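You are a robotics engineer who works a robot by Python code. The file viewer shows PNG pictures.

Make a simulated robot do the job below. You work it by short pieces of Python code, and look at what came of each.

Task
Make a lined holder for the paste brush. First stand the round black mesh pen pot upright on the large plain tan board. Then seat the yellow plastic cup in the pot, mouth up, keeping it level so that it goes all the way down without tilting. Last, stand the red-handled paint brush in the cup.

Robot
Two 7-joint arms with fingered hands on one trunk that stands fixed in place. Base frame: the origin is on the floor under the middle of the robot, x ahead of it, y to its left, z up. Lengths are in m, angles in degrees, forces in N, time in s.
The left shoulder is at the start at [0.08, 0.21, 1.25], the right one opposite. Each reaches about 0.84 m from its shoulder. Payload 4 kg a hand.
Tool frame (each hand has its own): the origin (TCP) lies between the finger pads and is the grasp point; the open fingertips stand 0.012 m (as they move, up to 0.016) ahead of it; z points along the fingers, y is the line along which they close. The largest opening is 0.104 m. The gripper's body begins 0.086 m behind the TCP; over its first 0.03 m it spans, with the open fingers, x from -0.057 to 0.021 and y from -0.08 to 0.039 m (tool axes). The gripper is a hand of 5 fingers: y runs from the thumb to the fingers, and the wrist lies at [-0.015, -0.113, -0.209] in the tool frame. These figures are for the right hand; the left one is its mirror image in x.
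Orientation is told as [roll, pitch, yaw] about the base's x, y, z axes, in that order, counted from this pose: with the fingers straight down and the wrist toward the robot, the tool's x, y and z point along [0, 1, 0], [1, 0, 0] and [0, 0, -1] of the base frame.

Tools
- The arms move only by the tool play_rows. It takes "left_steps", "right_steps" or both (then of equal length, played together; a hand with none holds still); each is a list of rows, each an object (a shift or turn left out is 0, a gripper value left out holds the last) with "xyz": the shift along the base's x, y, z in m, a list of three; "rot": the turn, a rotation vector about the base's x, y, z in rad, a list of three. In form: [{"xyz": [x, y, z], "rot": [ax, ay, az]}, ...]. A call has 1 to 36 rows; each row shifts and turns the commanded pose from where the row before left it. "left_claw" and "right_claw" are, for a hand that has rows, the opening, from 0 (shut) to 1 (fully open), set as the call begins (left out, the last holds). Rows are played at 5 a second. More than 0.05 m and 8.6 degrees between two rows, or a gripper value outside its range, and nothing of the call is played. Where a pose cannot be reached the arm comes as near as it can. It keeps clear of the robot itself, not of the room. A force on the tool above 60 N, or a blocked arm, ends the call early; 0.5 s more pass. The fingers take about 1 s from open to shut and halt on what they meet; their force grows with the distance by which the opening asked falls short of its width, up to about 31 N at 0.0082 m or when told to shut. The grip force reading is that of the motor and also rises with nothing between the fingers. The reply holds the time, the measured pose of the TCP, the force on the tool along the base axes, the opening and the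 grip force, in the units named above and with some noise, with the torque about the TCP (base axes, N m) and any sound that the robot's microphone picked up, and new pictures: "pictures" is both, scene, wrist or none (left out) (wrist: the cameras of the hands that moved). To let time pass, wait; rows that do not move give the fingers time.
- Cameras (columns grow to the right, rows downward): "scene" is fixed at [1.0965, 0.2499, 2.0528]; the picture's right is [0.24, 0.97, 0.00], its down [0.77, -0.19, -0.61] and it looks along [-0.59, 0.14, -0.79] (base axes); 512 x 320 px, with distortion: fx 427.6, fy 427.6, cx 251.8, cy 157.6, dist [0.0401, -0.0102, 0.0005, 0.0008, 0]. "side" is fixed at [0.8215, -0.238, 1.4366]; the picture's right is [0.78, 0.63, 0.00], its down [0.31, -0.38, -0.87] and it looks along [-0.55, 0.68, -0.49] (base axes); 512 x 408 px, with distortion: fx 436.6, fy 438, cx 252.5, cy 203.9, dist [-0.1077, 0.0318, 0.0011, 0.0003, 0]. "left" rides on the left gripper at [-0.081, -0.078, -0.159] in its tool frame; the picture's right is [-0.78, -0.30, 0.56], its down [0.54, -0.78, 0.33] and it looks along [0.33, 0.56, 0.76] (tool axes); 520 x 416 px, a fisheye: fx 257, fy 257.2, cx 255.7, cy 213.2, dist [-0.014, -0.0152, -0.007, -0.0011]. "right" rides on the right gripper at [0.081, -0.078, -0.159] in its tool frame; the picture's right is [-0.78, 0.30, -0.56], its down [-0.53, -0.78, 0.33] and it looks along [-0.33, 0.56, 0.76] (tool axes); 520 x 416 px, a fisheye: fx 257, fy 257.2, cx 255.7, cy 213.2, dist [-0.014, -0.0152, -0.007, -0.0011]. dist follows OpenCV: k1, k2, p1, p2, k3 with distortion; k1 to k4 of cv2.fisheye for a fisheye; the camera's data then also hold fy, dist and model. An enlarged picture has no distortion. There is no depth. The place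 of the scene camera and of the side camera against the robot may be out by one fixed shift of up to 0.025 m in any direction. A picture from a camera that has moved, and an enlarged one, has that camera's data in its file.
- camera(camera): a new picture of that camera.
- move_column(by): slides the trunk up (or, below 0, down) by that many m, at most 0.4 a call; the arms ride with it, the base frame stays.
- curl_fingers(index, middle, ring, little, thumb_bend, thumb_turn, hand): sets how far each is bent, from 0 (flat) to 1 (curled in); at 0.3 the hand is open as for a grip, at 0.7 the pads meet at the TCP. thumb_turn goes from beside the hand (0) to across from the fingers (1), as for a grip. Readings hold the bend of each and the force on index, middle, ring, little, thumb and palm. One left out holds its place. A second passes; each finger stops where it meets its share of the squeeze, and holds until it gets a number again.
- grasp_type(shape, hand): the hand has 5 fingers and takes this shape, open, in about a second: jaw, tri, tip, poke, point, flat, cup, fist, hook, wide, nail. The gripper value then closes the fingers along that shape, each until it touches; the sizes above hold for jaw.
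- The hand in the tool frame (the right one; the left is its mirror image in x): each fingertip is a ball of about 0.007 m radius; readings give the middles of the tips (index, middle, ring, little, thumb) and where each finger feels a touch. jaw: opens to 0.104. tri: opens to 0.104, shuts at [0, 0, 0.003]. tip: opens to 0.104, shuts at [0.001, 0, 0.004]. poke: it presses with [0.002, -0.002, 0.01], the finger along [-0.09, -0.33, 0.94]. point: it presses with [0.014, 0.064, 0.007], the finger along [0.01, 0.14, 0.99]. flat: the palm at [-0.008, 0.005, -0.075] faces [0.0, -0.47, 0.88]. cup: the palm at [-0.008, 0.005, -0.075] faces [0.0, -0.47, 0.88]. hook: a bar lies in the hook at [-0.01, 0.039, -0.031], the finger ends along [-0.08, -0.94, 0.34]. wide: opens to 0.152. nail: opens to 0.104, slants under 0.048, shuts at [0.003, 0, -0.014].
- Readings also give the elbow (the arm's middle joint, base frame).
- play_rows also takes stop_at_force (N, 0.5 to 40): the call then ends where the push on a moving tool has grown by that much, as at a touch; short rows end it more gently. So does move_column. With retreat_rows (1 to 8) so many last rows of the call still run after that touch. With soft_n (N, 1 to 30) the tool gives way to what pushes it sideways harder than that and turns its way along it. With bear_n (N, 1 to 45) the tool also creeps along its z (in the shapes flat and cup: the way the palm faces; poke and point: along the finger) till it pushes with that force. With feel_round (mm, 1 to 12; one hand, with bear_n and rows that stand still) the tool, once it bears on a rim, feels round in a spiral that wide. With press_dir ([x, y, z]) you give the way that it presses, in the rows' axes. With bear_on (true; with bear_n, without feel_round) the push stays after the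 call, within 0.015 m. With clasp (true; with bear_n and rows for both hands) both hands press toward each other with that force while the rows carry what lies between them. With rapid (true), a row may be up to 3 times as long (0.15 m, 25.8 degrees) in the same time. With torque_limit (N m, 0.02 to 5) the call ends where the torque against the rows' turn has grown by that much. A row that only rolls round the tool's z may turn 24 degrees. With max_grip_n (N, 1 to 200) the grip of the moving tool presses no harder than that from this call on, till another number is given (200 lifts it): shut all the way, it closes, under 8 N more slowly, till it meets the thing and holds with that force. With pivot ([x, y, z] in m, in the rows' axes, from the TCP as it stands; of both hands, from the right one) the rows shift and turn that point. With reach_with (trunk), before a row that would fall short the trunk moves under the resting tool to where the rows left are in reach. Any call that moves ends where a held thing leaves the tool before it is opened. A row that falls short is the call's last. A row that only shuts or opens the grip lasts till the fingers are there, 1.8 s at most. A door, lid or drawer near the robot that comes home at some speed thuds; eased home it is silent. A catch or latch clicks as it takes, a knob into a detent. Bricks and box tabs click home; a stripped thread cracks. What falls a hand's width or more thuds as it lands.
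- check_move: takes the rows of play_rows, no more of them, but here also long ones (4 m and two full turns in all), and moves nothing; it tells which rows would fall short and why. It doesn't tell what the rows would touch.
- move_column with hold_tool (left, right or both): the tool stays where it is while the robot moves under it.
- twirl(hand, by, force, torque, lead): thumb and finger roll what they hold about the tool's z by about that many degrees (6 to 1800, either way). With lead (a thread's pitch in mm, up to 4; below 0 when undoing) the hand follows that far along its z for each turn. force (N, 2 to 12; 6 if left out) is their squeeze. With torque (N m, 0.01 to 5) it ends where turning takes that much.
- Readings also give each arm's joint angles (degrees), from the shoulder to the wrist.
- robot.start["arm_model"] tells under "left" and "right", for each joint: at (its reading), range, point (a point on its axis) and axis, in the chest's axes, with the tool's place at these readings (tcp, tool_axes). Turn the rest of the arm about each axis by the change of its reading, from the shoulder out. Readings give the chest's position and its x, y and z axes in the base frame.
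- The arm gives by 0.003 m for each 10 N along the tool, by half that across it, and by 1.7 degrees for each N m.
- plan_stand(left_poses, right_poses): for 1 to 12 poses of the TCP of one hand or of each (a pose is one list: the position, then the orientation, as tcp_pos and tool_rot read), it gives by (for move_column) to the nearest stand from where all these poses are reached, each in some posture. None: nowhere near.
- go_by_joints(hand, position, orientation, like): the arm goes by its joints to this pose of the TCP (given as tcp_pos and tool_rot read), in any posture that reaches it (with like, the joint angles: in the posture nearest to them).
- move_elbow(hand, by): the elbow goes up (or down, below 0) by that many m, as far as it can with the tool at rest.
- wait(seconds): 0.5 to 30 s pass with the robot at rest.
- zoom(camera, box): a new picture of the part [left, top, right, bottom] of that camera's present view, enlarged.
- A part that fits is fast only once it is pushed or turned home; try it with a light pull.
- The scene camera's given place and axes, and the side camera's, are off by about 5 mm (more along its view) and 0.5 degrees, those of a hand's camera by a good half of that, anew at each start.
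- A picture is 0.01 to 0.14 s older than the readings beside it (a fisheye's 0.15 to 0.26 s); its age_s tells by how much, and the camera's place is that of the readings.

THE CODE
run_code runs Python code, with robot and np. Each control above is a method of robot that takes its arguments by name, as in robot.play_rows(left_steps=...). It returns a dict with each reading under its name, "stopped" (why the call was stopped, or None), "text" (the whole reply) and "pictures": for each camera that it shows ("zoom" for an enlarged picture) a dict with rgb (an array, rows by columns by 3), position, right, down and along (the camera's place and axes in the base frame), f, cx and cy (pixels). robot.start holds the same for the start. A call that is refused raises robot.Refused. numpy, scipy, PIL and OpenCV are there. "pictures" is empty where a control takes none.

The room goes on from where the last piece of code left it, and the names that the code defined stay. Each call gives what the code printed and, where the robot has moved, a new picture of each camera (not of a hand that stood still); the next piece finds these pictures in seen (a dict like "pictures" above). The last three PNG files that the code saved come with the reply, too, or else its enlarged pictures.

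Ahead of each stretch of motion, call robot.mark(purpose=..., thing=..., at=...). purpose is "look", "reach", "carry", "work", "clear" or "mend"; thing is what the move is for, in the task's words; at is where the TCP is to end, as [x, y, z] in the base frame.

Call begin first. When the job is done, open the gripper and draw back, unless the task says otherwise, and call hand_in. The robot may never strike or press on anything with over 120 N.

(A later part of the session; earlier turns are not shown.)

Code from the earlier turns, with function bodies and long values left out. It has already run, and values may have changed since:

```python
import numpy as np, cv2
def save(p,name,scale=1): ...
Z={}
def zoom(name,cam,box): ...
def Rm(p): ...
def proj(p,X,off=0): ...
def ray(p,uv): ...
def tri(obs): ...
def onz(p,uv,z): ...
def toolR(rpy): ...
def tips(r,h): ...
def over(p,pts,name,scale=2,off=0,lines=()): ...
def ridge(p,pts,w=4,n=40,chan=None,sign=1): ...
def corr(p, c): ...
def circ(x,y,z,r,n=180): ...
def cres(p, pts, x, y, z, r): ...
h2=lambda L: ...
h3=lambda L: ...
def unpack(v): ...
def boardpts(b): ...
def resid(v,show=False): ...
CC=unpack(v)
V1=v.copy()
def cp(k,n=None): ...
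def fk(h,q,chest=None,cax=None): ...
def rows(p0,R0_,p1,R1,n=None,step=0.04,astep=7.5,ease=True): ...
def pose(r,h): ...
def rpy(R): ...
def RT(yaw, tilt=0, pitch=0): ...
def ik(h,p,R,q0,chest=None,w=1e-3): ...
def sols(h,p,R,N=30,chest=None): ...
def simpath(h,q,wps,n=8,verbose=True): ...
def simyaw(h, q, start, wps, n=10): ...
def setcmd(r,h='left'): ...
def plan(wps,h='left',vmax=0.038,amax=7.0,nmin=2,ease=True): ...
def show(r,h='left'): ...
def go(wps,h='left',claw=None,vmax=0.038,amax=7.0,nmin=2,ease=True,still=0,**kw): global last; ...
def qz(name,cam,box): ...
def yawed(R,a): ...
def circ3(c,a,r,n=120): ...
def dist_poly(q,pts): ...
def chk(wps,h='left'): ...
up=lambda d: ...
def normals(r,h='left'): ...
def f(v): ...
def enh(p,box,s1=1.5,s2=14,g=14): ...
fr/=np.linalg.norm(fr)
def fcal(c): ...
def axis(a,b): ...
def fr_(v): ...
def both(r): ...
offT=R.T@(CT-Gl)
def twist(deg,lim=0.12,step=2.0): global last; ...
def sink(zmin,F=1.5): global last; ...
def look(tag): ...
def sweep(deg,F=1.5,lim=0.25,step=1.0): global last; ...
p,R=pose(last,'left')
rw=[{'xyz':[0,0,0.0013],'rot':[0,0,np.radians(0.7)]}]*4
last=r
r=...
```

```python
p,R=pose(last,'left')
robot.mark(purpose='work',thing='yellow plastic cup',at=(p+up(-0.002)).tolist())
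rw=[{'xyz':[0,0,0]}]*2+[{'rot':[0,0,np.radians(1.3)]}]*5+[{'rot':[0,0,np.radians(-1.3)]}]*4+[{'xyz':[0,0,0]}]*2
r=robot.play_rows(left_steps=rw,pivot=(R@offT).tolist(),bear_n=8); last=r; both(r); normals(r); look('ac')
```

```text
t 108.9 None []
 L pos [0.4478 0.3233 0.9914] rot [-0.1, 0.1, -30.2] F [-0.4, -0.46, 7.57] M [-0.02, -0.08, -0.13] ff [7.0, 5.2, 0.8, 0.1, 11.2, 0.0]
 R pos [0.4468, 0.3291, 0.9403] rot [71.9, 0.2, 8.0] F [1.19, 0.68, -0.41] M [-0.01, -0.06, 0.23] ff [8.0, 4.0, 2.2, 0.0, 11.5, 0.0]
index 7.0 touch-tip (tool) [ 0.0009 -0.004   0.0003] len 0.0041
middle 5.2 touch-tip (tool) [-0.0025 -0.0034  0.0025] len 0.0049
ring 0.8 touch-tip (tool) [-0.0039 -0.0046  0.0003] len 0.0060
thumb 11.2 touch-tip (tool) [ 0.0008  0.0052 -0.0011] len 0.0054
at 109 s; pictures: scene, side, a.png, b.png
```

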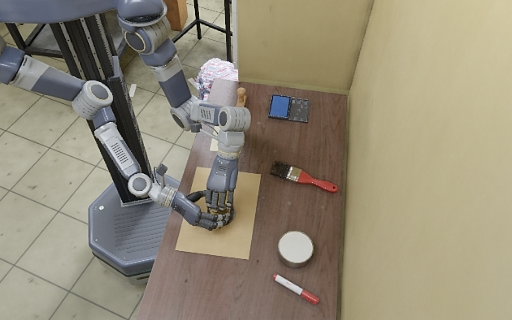

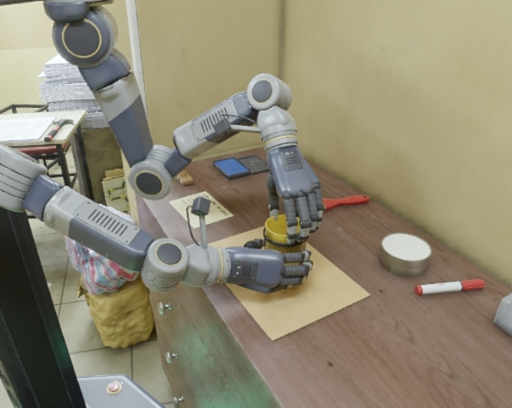

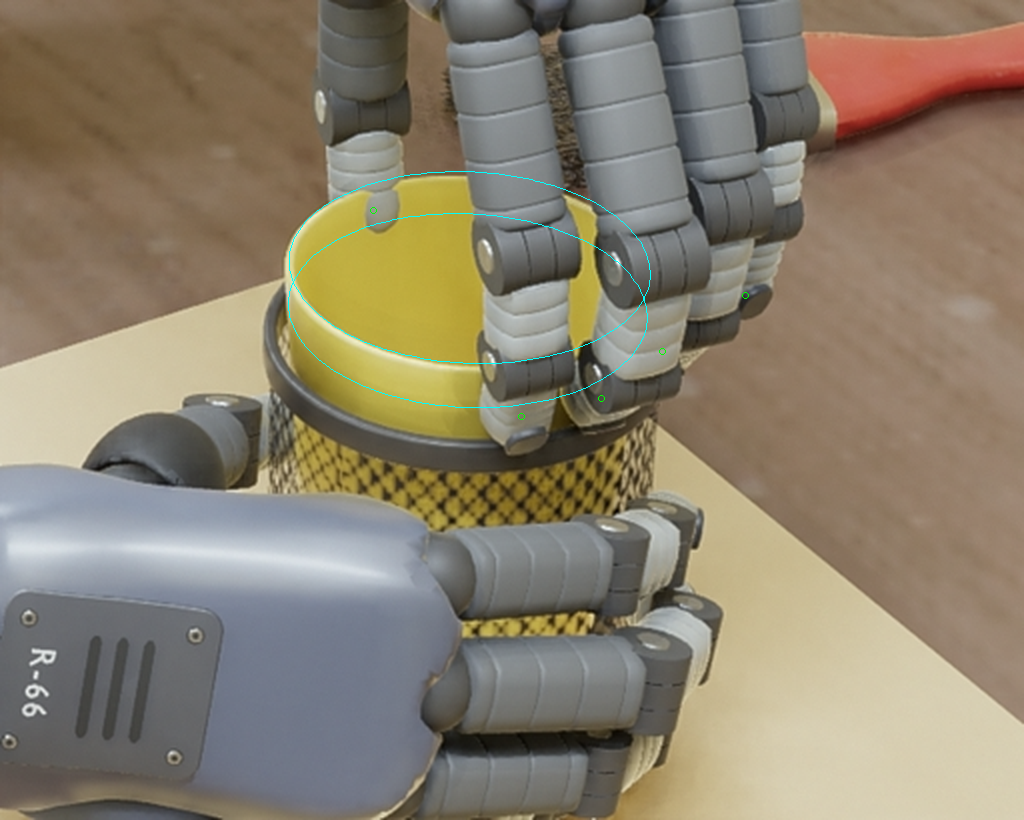

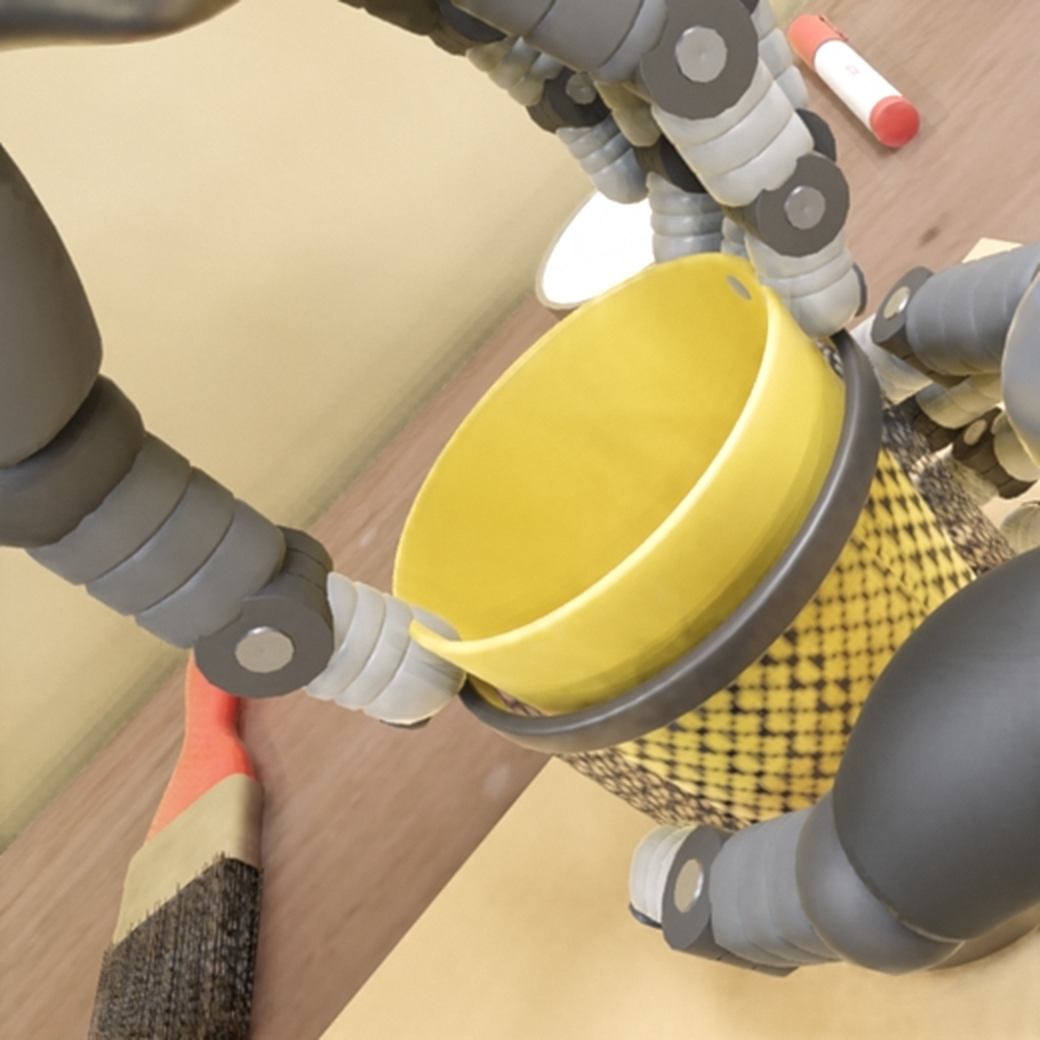

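```python
qz('br_scene','scene',[262,150,346,205]); 
bsc=cp('br_scene'); img=Z['br_scene']['rgb'].astype(int)
m=((img[...,0]-img[...,1])>70)&((img[...,0]-img[...,2])>70)
m=cv2.morphologyEx(m.astype(np.uint8),cv2.MORPH_CLOSE,np.ones((5,5),np.uint8))
cs=max(cv2.findContours(m,cv2.RETR_EXTERNAL,cv2.CHAIN_APPROX_NONE)[0],key=len)[:,0]
P=np.array([onz(bsc,q,0.888) for q in cs])[:,:2]
B0=np.array([0.314,0.525]); hd=np.array([0.589,0.808]); wd=np.array([0.808,-0.589])
s_=(P-B0)@hd; w_=(P-B0)@wd
for a in np.arange(0.10,0.225,0.01):
    k=abs(s_-a)<0.001
    if k.any(): print('s %.3f  w %.4f %.4f  mid %.4f width %.4f'%(a,w_[k].min(),w_[k].max(),(w_[k].min()+w_[k].max())/2,np.ptp(w_[k])))
print(s_.max())
setcmd(last); Gb=np.r_[B0+hd*0.152,0.892]
for yw in (-60,-75,-90,-105):
    print(yw); chk([(pose(last,'left')[0]+up(.04),RT(-30)),(Gb+up(.06),RT(-36,6)),(Gb,RT(-36,6)),(Gb+[-.01,-.04,.08],RT(-36,6)),(np.array([.44,.45,1.13]),RT((yw-36)/2,60)),(np.array([.447,.326,1.165]),RT(yw,94)),(np.array([.447,.326,1.05]),RT(yw,94))])
```

```text
s 0.100  w -0.0238 0.0241  mid 0.0002 width 0.0479
s 0.110  w -0.0207 0.0219  mid 0.0006 width 0.0427
s 0.120  w -0.0169 0.0184  mid 0.0008 width 0.0353
s 0.130  w -0.0124 0.0141  mid 0.0008 width 0.0265
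s 0.140  w -0.0103 0.0121  mid 0.0009 width 0.0224
s 0.150  w -0.0110 0.0128  mid 0.0009 width 0.0238
s 0.160  w -0.0121 0.0144  mid 0.0011 width 0.0265
s 0.170  w -0.0137 0.0164  mid 0.0013 width 0.0301
s 0.180  w -0.0148 0.0180  mid 0.0016 width 0.0328
s 0.190  w -0.0151 0.0185  mid 0.0017 width 0.0336
s 0.200  w -0.0145 0.0178  mid 0.0016 width 0.0323
s 0.210  w -0.0127 0.0166  mid 0.0020 width 0.0293
s 0.220  w -0.0057 0.0092  mid 0.0017 width 0.0149
0.22182445878703308
-60
left hand would fall short: row 7 (row 7: joint 7 at its end (1 is at the shoulder); short by 0.055 m and 0.0 degrees; another posture of the arm reaches the last pose; with reach_with the robot looks for a place from which the rows are in reach)
left fingertips at the last pose, as now bent (base frame): [[0.469, 0.295, 1.041], [0.468, 0.295, 1.058], [0.461, 0.296, 1.074], [0.45, 0.288, 1.089], [0.428, 0.364, 1.045]]
-75
left hand would fall short: row 7 (row 7: joint 7 at its end (1 is at the shoulder); short by 0.039 m and 0.0 degrees; another posture of the arm reaches the last pose; with reach_with the robot looks for a place from which the rows are in reach)
left fingertips at the last pose, as now bent (base frame): [[0.46, 0.29, 1.041], [0.458, 0.29, 1.058], [0.452, 0.293, 1.074], [0.44, 0.288, 1.089], [0.438, 0.367, 1.045]]
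-90
left hand would fall short: row 7 (row 7: joint 7 at its end (1 is at the shoulder); short by 0.028 m and 0.0 degrees; another posture of the arm reaches the last pose; with reach_with the robot looks for a place from which the rows are in reach)
left fingertips at the last pose, as now bent (base frame): [[0.45, 0.288, 1.041], [0.448, 0.288, 1.058], [0.443, 0.293, 1.074], [0.43, 0.291, 1.089], [0.448, 0.368, 1.045]]
-105
left hand would fall short: row 7 (row 7: joint 7 at its end (1 is at the shoulder); short by 0.021 m and 1.0 degrees; another posture of the arm reaches the last pose; with reach_with the robot looks for a place from which the rows are in reach)
left fingertips at the last pose, as now bent (base frame): [[0.439, 0.288, 1.041], [0.438, 0.288, 1.058], [0.435, 0.294, 1.074], [0.422, 0.296, 1.089], [0.459, 0.366, 1.045]]
at 109 s; pictures: scene, side, 208_zoom.png
```

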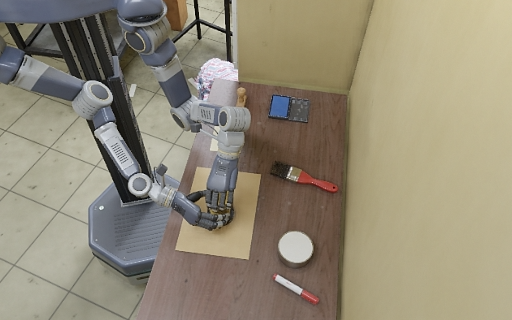

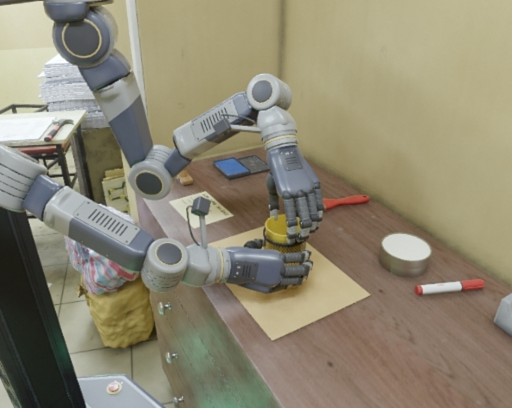

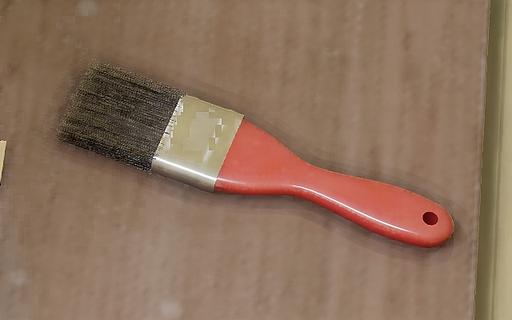

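```python
for yw,t1,t2 in ((-90,92,86),(-100,92,86),(-100,92,88),(-90,92,83)):
    print(yw,t1,t2); chk([(pose(last,'left')[0]+up(.04),RT(-30)),(Gb+up(.06),RT(-36,4)),(Gb,RT(-36,4)),(Gb+[-.01,-.04,.08],RT(-36,4)),(np.array([.44,.45,1.13]),RT((yw-36)/2,60)),(np.array([.447,.326,1.16]),RT(yw,t1)),(np.array([.45,.326,1.10]),RT(yw,(t1+t2)/2+1)),(np.array([.46,.326,1.045]),RT(yw,t2))])
print('handshake')
chk([(pose(last,'left')[0]+up(.04),RT(-30)),(np.array([.43,.5,1.0]),RT(60,0)),(Gb+up(.06),RT(144,-10)),(Gb,RT(144,-10)),(Gb+[-.01,-.04,.08],RT(144,-10)),(np.array([.44,.45,1.13]),RT(90,-60)),(np.array([.447,.326,1.18]),RT(30,-100)),(np.array([.447,.326,1.065]),RT(30,-100))])
```

```text
-90 92 86
every row is in reach
left fingertips at the last pose, as now bent (base frame): [[0.462, 0.288, 1.036], [0.463, 0.288, 1.053], [0.46, 0.293, 1.069], [0.449, 0.291, 1.086], [0.461, 0.368, 1.04]]
-100 92 86
every row is in reach
left fingertips at the last pose, as now bent (base frame): [[0.455, 0.288, 1.036], [0.456, 0.288, 1.053], [0.454, 0.293, 1.069], [0.443, 0.293, 1.086], [0.468, 0.367, 1.04]]
-100 92 88
every row is in reach
left fingertips at the last pose, as now bent (base frame): [[0.455, 0.288, 1.036], [0.456, 0.288, 1.053], [0.453, 0.293, 1.069], [0.442, 0.293, 1.085], [0.468, 0.367, 1.04]]
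-90 92 83
every row is in reach
left fingertips at the last pose, as now bent (base frame): [[0.461, 0.288, 1.035], [0.464, 0.288, 1.052], [0.462, 0.293, 1.069], [0.452, 0.291, 1.086], [0.461, 0.368, 1.039]]
handshake
every row is in reach
left fingertips at the last pose, as now bent (base frame): [[0.48, 0.344, 1.068], [0.482, 0.341, 1.052], [0.477, 0.34, 1.035], [0.474, 0.348, 1.017], [0.411, 0.304, 1.064]]
at 109 s; pictures: scene, side
```

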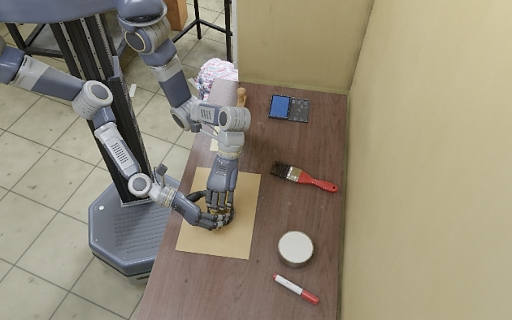

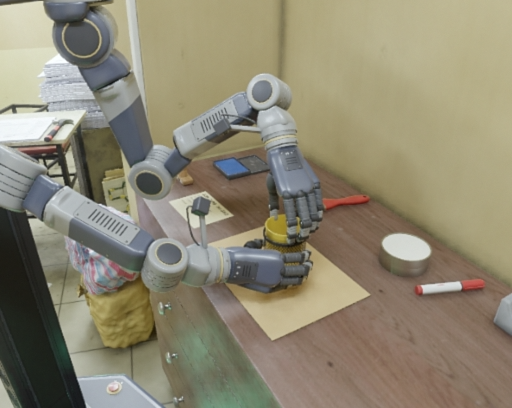

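```python
pl,Rl=pose(last,'left'); pr,Rr_=pose(last,'right')
robot.mark(purpose='clear',thing='yellow plastic cup',at=(pl+up(0.035)).tolist())
r=robot.play_rows(left_steps=[{'xyz':[0,0,0.002]}]); both(r)
z3=[{'xyz':[0,0,0]}]*3
r=robot.play_rows(left_steps=z3,right_steps=z3,left_claw=0.85,right_claw=1.0); last=r; both(r)
print(r['left_fingertips'],r['right_fingertips'])
assert r['left_grip_force']<0.5 and r['right_grip_force']<0.5 and r['right_fingertips'][0][1]>0.053
setcmd(r); setcmd(r,'right'); pl,Rl=pose(r,'left'); pr,Rr_=pose(r,'right')
rr=plan([(pr-0.085*fr+up(0.016),Rr_)],'right',vmax=0.025); rl=plan([(pl+up(0.038),Rl)],'left',nmin=len(rr))
r=robot.play_rows(left_steps=rl,right_steps=rr); last=r; both(r); setcmd(r); setcmd(r,'right')
hd=np.array([0.589,0.808])+0.013*wd; hd/=np.linalg.norm(hd); yawB=np.degrees(np.arctan2(hd[1],hd[0]))-90
RB=RT(yawB,4); GB=np.r_[B0+np.array([0.589,0.808])*0.139+wd*0.0009,0.8940]+0.0005*RB[:,1]; print(GB,yawB)
robot.mark(purpose='reach',thing='red-handled paint brush',at=GB.tolist())
rl=plan([(np.array([0.425,0.47,1.02]),RT(-33,6)),(GB+np.array([-0.003,-0.012,0.075]),RT(yawB,6)),(GB-0.035*RB[:,2],RB)],'left',vmax=0.034)
rr=plan([(np.array([0.45,0.15,1.0]),RT(6,62)),(np.array([0.42,0.02,1.11]),RT(2,35))],'right',vmax=0.03,nmin=len(rl))
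print(len(rl),len(rr)); print(robot.check_move(left_steps=rl,right_steps=rr)['text'])
r=robot.play_rows(left_steps=rl,right_steps=rr,left_claw=0.5); last=r; show(r); setcmd(r); setcmd(r,'right')
T=tips(r,'left')
qz('b1_side','side',[275,150,380,235]); qz('b1_scene','scene',[262,150,346,205]); qz('b1_left','left',[170,130,390,350])
CLn=[np.array([np.r_[B0+np.array([0.589,0.808])*s+wd*(0.013*s-0.001),0.894] for s in (0.0,0.1,0.222)])]
over(cp('b1_side'),T,'a.png',2,lines=CLn); over(cp('b1_scene'),T,'b.png',2,lines=CLn); over(cp('b1_left'),T,'c.png',2,lines=CLn)
```

```text
t 109.4 None []
 L pos [0.4477 0.3234 0.9917] rot [-0.1, -0.1, -30.6] F [0.3, -0.3, 5.1] M [-0.03, 0.02, -0.1] ff [7.0, 5.1, 0.9, 0.0, 11.5, 0.0]
 R pos [0.4469, 0.3293, 0.9403] rot [71.8, 0.2, 7.8] F [1.7, 1.1, 0.2] M [0.02, -0.08, 0.17] ff [7.6, 3.9, 2.2, 0.0, 11.8, 0.0]
t 111.5 None []
 L pos [0.4474 0.3237 0.9918] rot [-0.2, -0.1, -30.6] F [-0.11, -0.28, 0.15] M [-0.03, 0.01, -0.02] ff [0.0, 0.1, 0.1, 0.0, 0.0, 0.0]
 R pos [0.4471, 0.3291, 0.9404] rot [71.9, 0.3, 7.6] F [0.06, 0.3, -0.11] M [-0.01, 0.01, 0.0] ff [0.0, 0.0, 0.1, 0.0, 0.1, 0.0]
[[-0.0062, 0.0509, 0.0035], [0.0119, 0.0506, 0.0033], [0.0276, 0.0506, -0.0006], [0.0427, 0.0518, -0.0161], [-0.0002, -0.0519, 0.0035]] [[0.0061, 0.0588, 0.003], [-0.0109, 0.0587, 0.0045], [-0.0281, 0.0582, 0.0004], [-0.0435, 0.0564, -0.019], [0.0007, -0.0604, 0.0029]]
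t 113.1 None []
 L pos [0.4468 0.3235 1.0279] rot [-0.2, -0.2, -30.0] F [0.0, -0.6, -0.2] M [-0.01, 0.0, -0.02] ff [0.0, 0.0, 0.0, 0.0, 0.1, 0.0]
 R pos [0.458, 0.2454, 0.9556] rot [71.9, 0.3, 7.6] F [0.7, 0.5, 0.3] M [-0.02, 0.0, -0.02] ff [0.0, 0.1, 0.1, 0.0, 0.1, 0.1]
[0.397  0.6365 0.894 ] -36.835370412256964
13 13
every row is in reach
left fingertips at the last pose, as now bent (base frame): [[0.432, 0.6, 0.925], [0.442, 0.613, 0.926], [0.452, 0.626, 0.931], [0.462, 0.637, 0.948], [0.353, 0.667, 0.926]]
right fingertips at the last pose, as now bent (base frame): [[0.479, 0.028, 1.11], [0.48, 0.015, 1.1], [0.48, -0.001, 1.093], [0.479, -0.024, 1.1], [0.361, 0.018, 1.108]]
stopped None t 116.5
  left_tcp_pos [0.3944, 0.6342, 0.9289]
  left_tool_rot [3.9, 0.3, -36.9]
  left_force [-0.3, -0.1, 0.2]
  left_moment [0.0, -0.02, 0.0]
  left_finger_gap 0.0526
  left_grip_force 0.1
  left_shape jaw
  left_bend [0.5, 0.5, 0.5, 0.5, 0.51, 1.0]
  left_finger forces [0.0, 0.1, 0.1, 0.0, 0.0, 0.0]
  left_fingertips [[-0.0062, 0.0327, 0.004], [0.0115, 0.0332, 0.0041], [0.0269, 0.0341, 0.0011], [0.0418, 0.0352, -0.0115], [0.0006, -0.034, 0.0034]]
  left_joint angles [68.5, 56.5, -10.1, 32.6, 45.2, -91.7, -101.1]
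  left_elbow [0.1657, 0.4349, 1.1272]
  left joints allow a turn about the tool's z of [20.0, -210.0]
  chest position [0.0025, 0.0025, 1.3096]
at 117 s; pictures: scene, right, left, side, a.png, b.png, c.png
```

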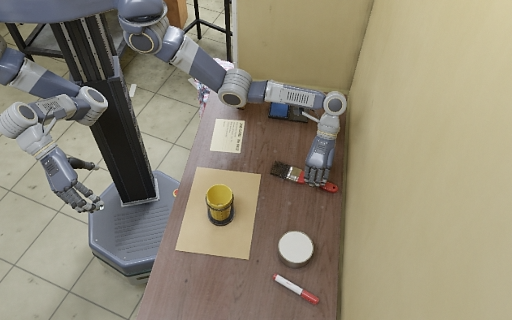

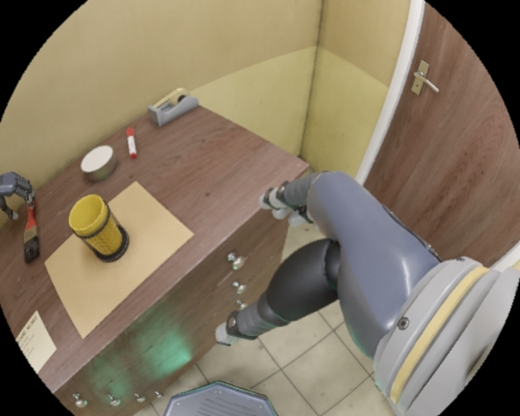

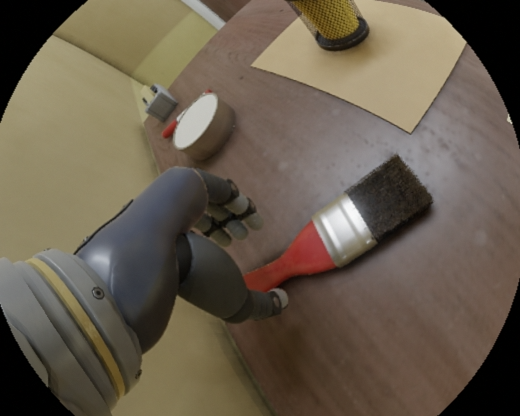

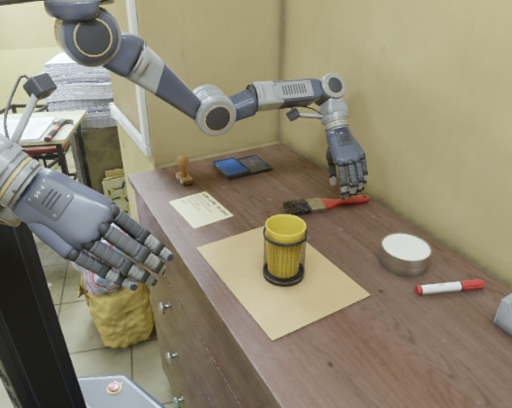

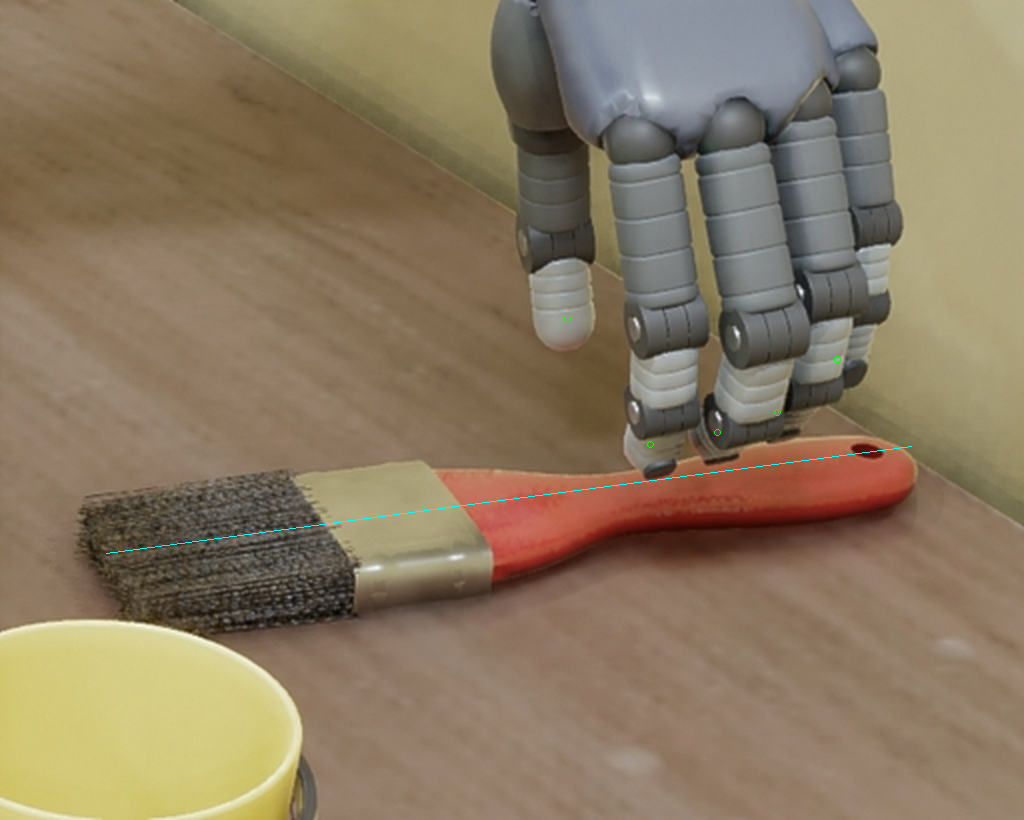

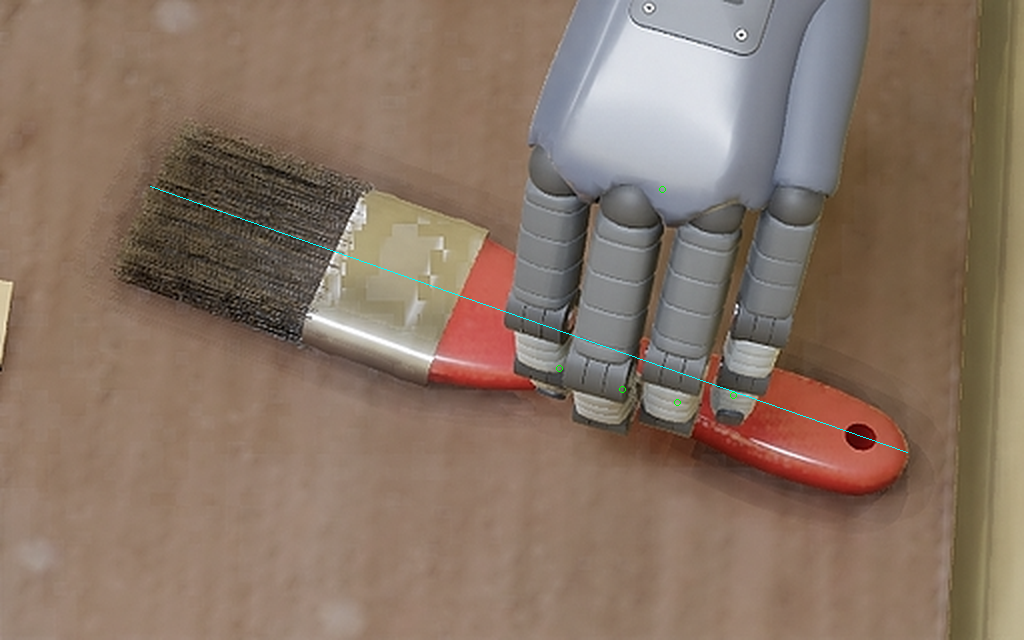

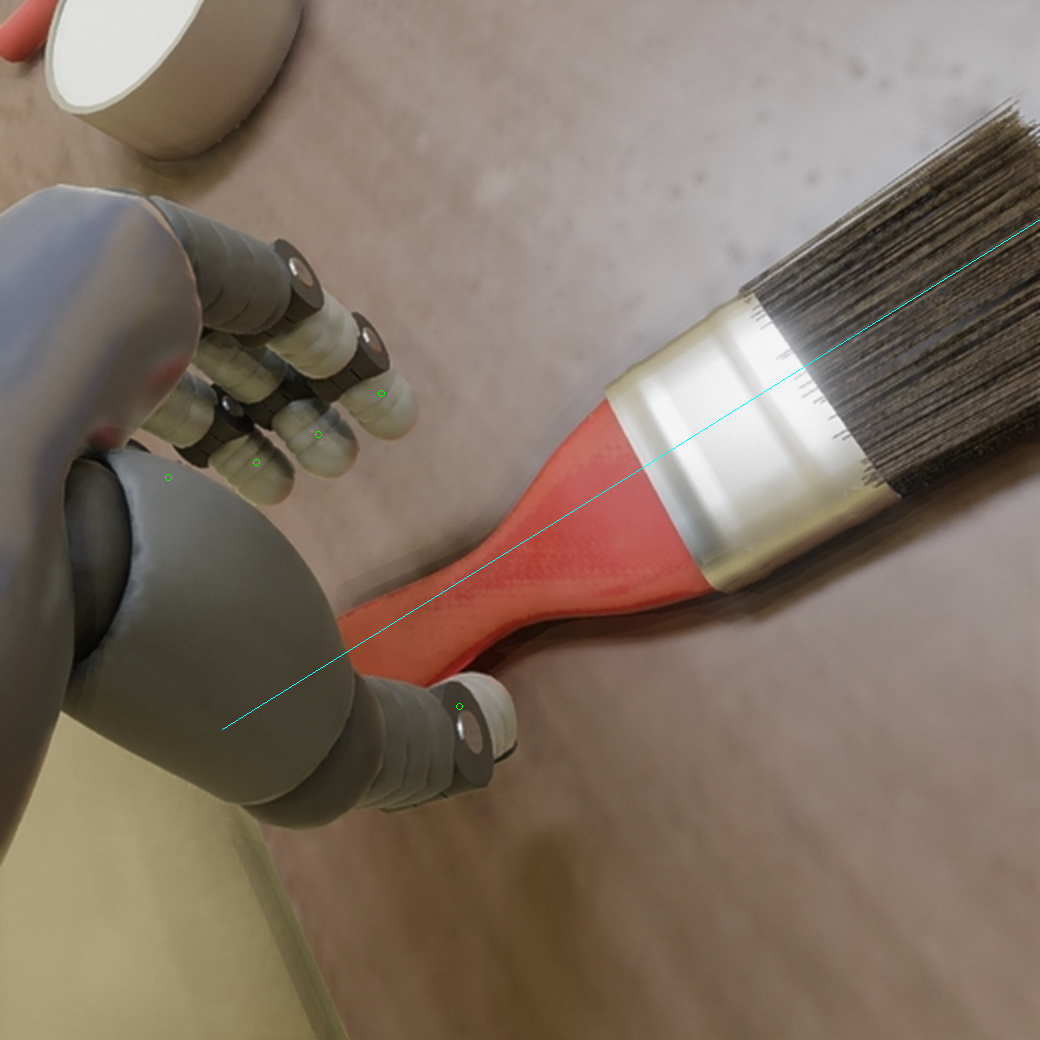

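```python
r=go([(GB-0.006*RB[:,2],RB)],vmax=0.012,nmin=3)
rw=[{'xyz':[0,0,-0.0015]}]*7+[{'xyz':[0,0,0.0008]}]
r=robot.play_rows(left_steps=rw,stop_at_force=2.0,retreat_rows=1); last=r; show(r)
if r['left_tcp_pos'][2]<0.897:
    r=robot.play_rows(left_steps=[{'xyz':[0,0,0]}]*5,left_claw=0.0,max_grip_n=18); last=r; show(r); normals(r)
setcmd(r); T=tips(r,'left')
CC['left']=(CC['left']+unpack(V1)['left'])/2
qz('b2_side','side',[275,160,380,235]); qz('b2_scene','scene',[262,150,346,205]); qz('b2_left','left',[190,130,430,370])
over(cp('b2_side'),T,'a.png',2,lines=CLn); over(cp('b2_scene'),T,'b.png',2,lines=CLn); over(cp('b2_left'),T,'c.png',2,lines=CLn)
```

```text
5 rows
stopped None t 117.8
  left_tcp_pos [0.3986, 0.6382, 0.899]
  left_tool_rot [3.8, -0.2, -36.9]
  left_force [-0.4, -1.3, -0.4]
  left_moment [0.02, 0.01, -0.03]
  left_finger_gap 0.0526
  left_grip_force 0.1
  left_shape jaw
  left_bend [0.5, 0.5, 0.5, 0.5, 0.51, 1.0]
  left_finger forces [0.0, 0.0, 0.0, 0.1, 0.0, 0.0]
  left_fingertips [[-0.0062, 0.0327, 0.004], [0.0115, 0.0332, 0.0041], [0.0269, 0.0341, 0.0011], [0.0418, 0.0352, -0.0115], [0.0006, -0.034, 0.0034]]
  left_joint angles [67.7, 57.8, -9.6, 24.5, 45.4, -86.8, -105.7]
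  left_elbow [0.1704, 0.4371, 1.1334]
  left joints allow a turn about the tool's z of [10.0, -200.0]
  chest position [0.0026, 0.0025, 1.3096]
stopped None t 120.0
  left_tcp_pos [0.3962, 0.6385, 0.8935]
  left_tool_rot [3.8, -0.2, -36.9]
  left_force [-0.5, -0.1, -0.6]
  left_moment [0.01, 0.01, -0.01]
  left_finger_gap 0.0521
  left_grip_force 0.1
  left_shape jaw
  left_bend [0.5, 0.5, 0.5, 0.5, 0.5, 1.0]
  left_finger forces [0.0, 0.1, 0.0, 0.0, 0.0, 0.0]
  left_fingertips [[-0.0062, 0.0327, 0.004], [0.0115, 0.0332, 0.0041], [0.0269, 0.0341, 0.0011], [0.0418, 0.0352, -0.0115], [0.0001, -0.0338, 0.002]]
  left_joint angles [67.6, 58.1, -9.4, 22.6, 45.4, -85.7, -106.8]
  left_elbow [0.1733, 0.4385, 1.134]
  left joints allow a turn about the tool's z of [10.0, -200.0]
  chest position [0.0026, 0.0025, 1.3096]
  * a touch in row 7; it went on from row 8 
stopped None t 122.5
  left_tcp_pos [0.3979, 0.637, 0.8938]
  left_tool_rot [4.0, -0.3, -36.9]
  left_force [0.0, 0.2, 1.6]
  left_mean force [0.07, 0.14, 0.18]
  left_moment [0.01, -0.02, 0.01]
  left_finger_gap 0.0123
  left_grip_force 17.8
  left_shape jaw
  left_bend [0.65, 0.67, 0.69, 0.71, 0.6, 1.0]
  left_finger forces [9.8, 5.5, 2.1, 0.0, 17.6, 0.1]
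  left_fingertips [[-0.0052, 0.0121, 0.0037], [0.0102, 0.01, 0.0039], [0.028, 0.0095, -0.0004], [0.0425, 0.0056, -0.0123], [-0.0014, -0.02, 0.0032]]
  left_touch [[-0.0068, 0.0078, 0.0049], [0.0108, 0.0054, 0.0044], [0.0285, 0.0051, 0.0054], None, [0.0003, -0.015, 0.0027]]
  left_joint angles [67.5, 58.0, -9.5, 23.0, 45.4, -85.8, -106.6]
  left_elbow [0.1678, 0.4389, 1.1315]
  left joints allow a turn about the tool's z of [10.0, -200.0]
  chest position [0.0025, 0.0024, 1.3096]
index 9.8 touch-tip (tool) [-0.0016 -0.0043  0.0012] len 0.0047
middle 5.5 touch-tip (tool) [ 0.0006 -0.0046  0.0005] len 0.0047
ring 2.1 touch-tip (tool) [ 0.0005 -0.0044  0.0058] len 0.0073
thumb 17.6 touch-tip (tool) [ 0.0017  0.005  -0.0005] len 0.0053
at 122 s; pictures: scene, left, side, a.png, b.png, c.png
```

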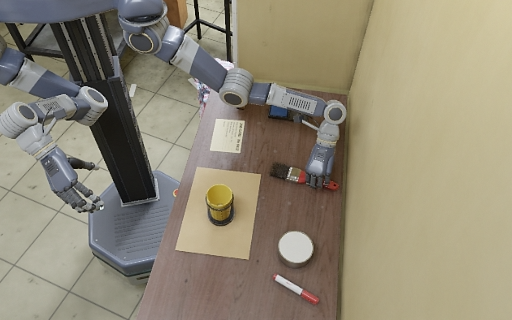

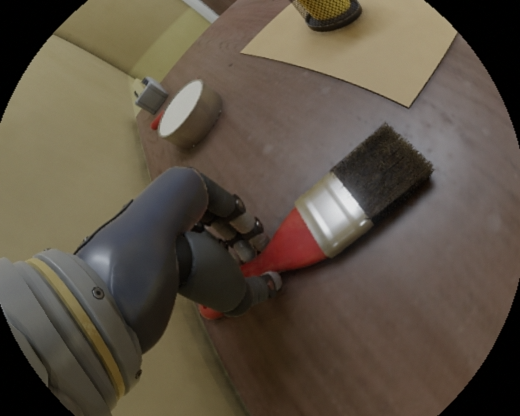

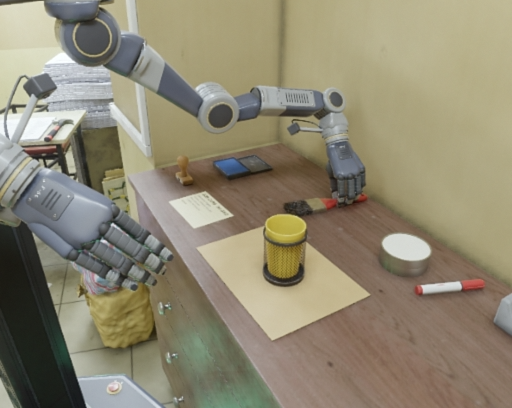

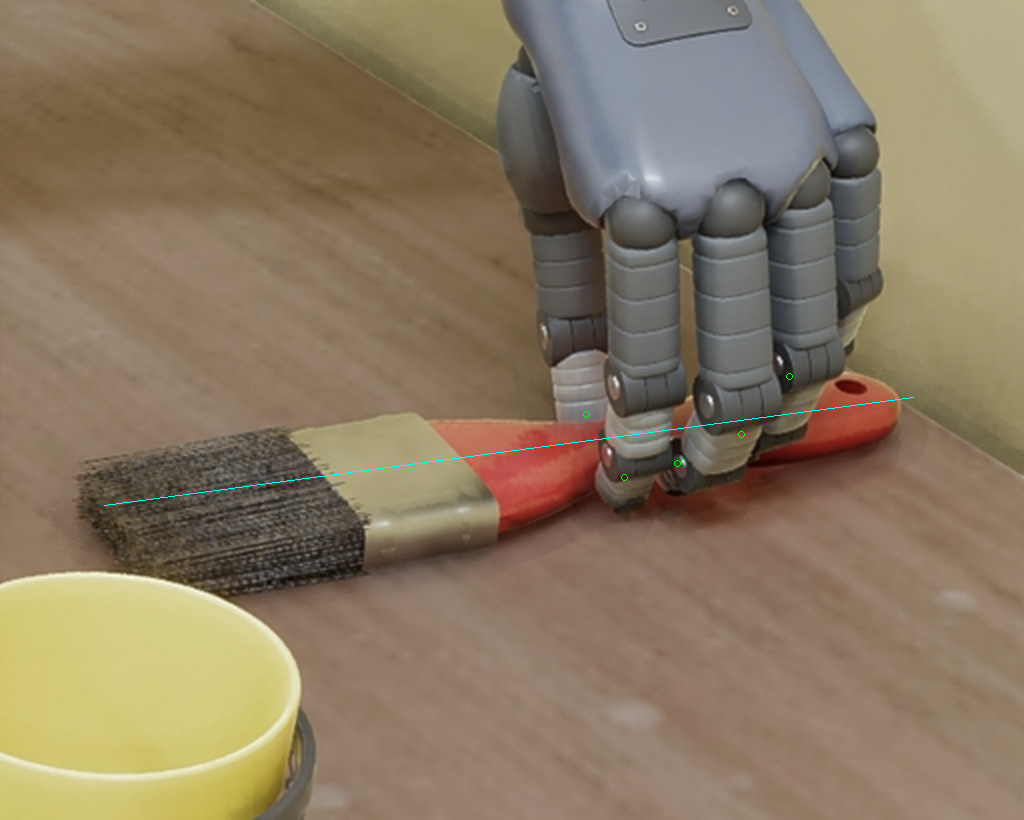

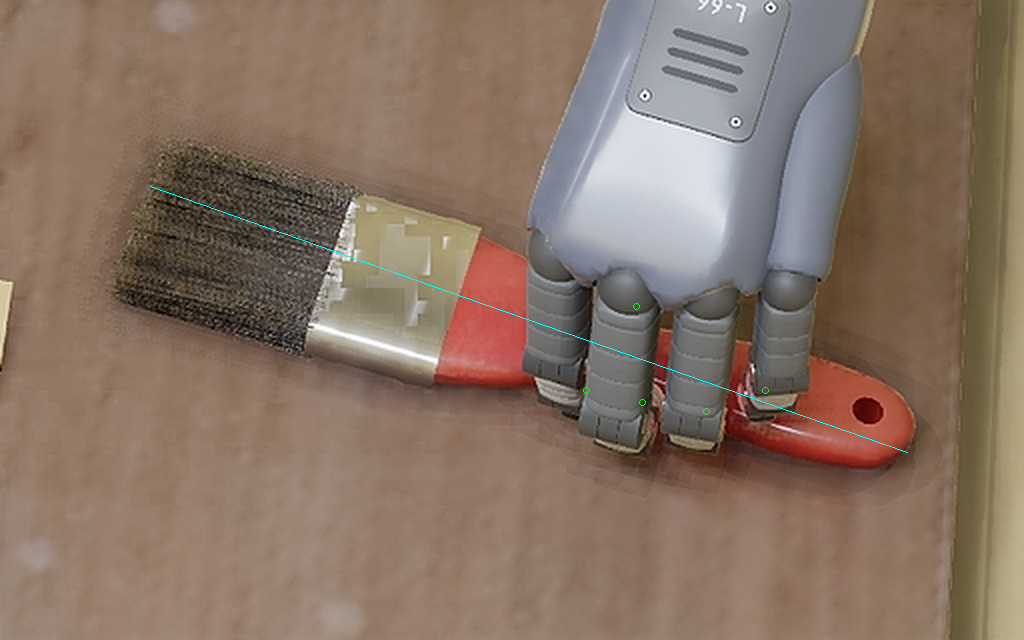

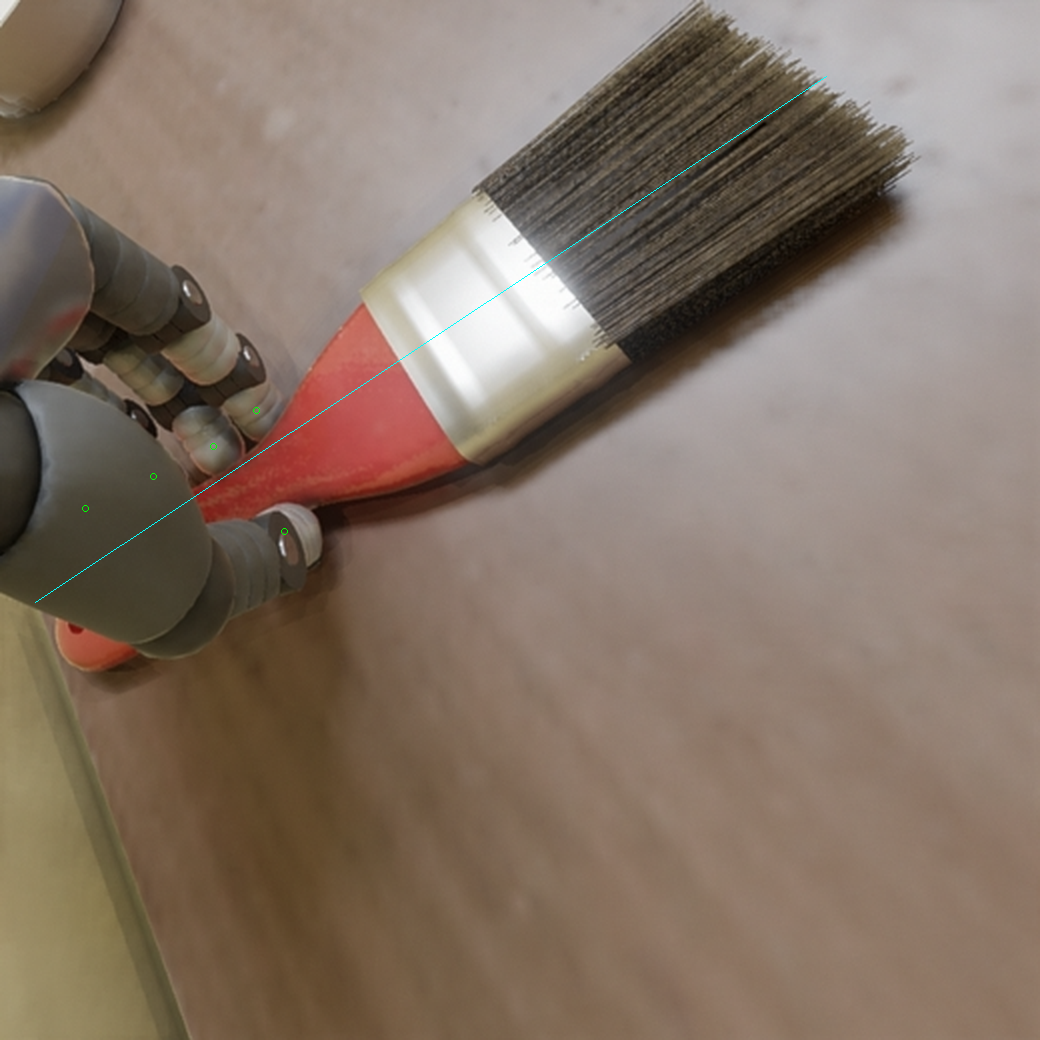

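```python
pg,Rg=pose(last,'left')
b2=cp('b2_scene')
Bb=(onz(b2,h2([(168,141)])[0],0.894)+onz(b2,h2([(116,296)])[0],0.884))/2; Bh=onz(b2,h2([(867,410)])[0],0.8945)
fe=(onz(b2,h2([(481,228)])[0],0.894)+onz(b2,h2([(434,385)])[0],0.883))/2
Bb[2]=Bh[2]=fe[2]=0.888; bax=(Bh-Bb)/np.linalg.norm(Bh-Bb); print(Bb,Bh,fe,np.degrees(np.arctan2(bax[1],bax[0])),np.cross(bax,fe-Bb))
bwd=np.cross(bax,[0,0,1.]); 
brB=Rg.T@(Bb-pg); brA=Rg.T@bax; brW=Rg.T@bwd; print(brB,brA,brW)
def brushlines(p,R):
    b=p+R@brB; a=R@brA; w=R@brW; n=np.cross(w,a); out=[np.array([b,b+a*0.222])]
    for sg in (1,-1):
        out.append(np.array([b+sg*n*.007+q for q in (w*.025,-w*.025,-w*.023+a*.094,w*.023+a*.094,w*.025)]))
    return out
robot.mark(purpose='carry',thing='red-handled paint brush',at=[0.46,0.325,1.038])
r=go([(pg+up(0.028)-0.01*bax,Rg)],vmax=0.008,still=2); normals(r)
T=tips(r,'left'); BL=brushlines(*pose(r,'left'))
qz('b3_side','side',[270,150,375,228]); qz('b3_left','left',[190,100,460,370])
over(cp('b3_side'),T,'a.png',2,lines=BL); over(cp('b3_left'),T,'c.png',2,lines=BL)
```

```text
[0.3198 0.5217 0.888 ] [0.4309 0.6972 0.888 ] [0.3686 0.5999 0.888 ] 57.67673126812133 [0.     0.     0.0006]
[-0.1391  0.0067 -0.0039] [ 0.9944 -0.0798  0.0691] [0.0792 0.9968 0.0108]
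8 rows
stopped None t 124.1
  left_tcp_pos [0.3922, 0.6293, 0.921]
  left_tool_rot [4.0, -0.3, -36.9]
  left_force [0.3, 0.0, -1.1]
  left_mean force [-0.03, -0.04, -0.42]
  left_moment [0.02, -0.03, 0.01]
  left_finger_gap 0.0122
  left_grip_force 17.8
  left_shape jaw
  left_bend [0.65, 0.67, 0.7, 0.71, 0.6, 1.0]
  left_finger forces [9.7, 5.4, 2.4, 0.1, 17.9, 0.0]
  left_fingertips [[-0.0052, 0.0121, 0.0037], [0.0102, 0.01, 0.0039], [0.0267, 0.0085, 0.0], [0.0425, 0.0056, -0.0123], [-0.0014, -0.02, 0.0032]]
  left_touch [[-0.007, 0.0082, 0.0036], [0.0113, 0.0061, 0.0035], [0.0276, 0.0047, 0.0052], None, [0.0, -0.0148, 0.0029]]
  left_joint angles [68.7, 54.4, -9.5, 34.8, 44.9, -91.9, -101.3]
  left_elbow [0.1623, 0.4309, 1.1187]
  left joints allow a turn about the tool's z of [20.0, -220.0]
  chest position [0.0026, 0.0025, 1.3096]
index 9.7 touch-tip (tool) [-0.0018 -0.0039 -0.0001] len 0.0043
middle 5.4 touch-tip (tool) [ 0.0011 -0.0039 -0.0004] len 0.0041
ring 2.4 touch-tip (tool) [ 0.0009 -0.0038  0.0052] len 0.0065
thumb 17.9 touch-tip (tool) [ 0.0014  0.0052 -0.0003] len 0.0054
at 124 s; pictures: scene, left, side, a.png, c.png
```

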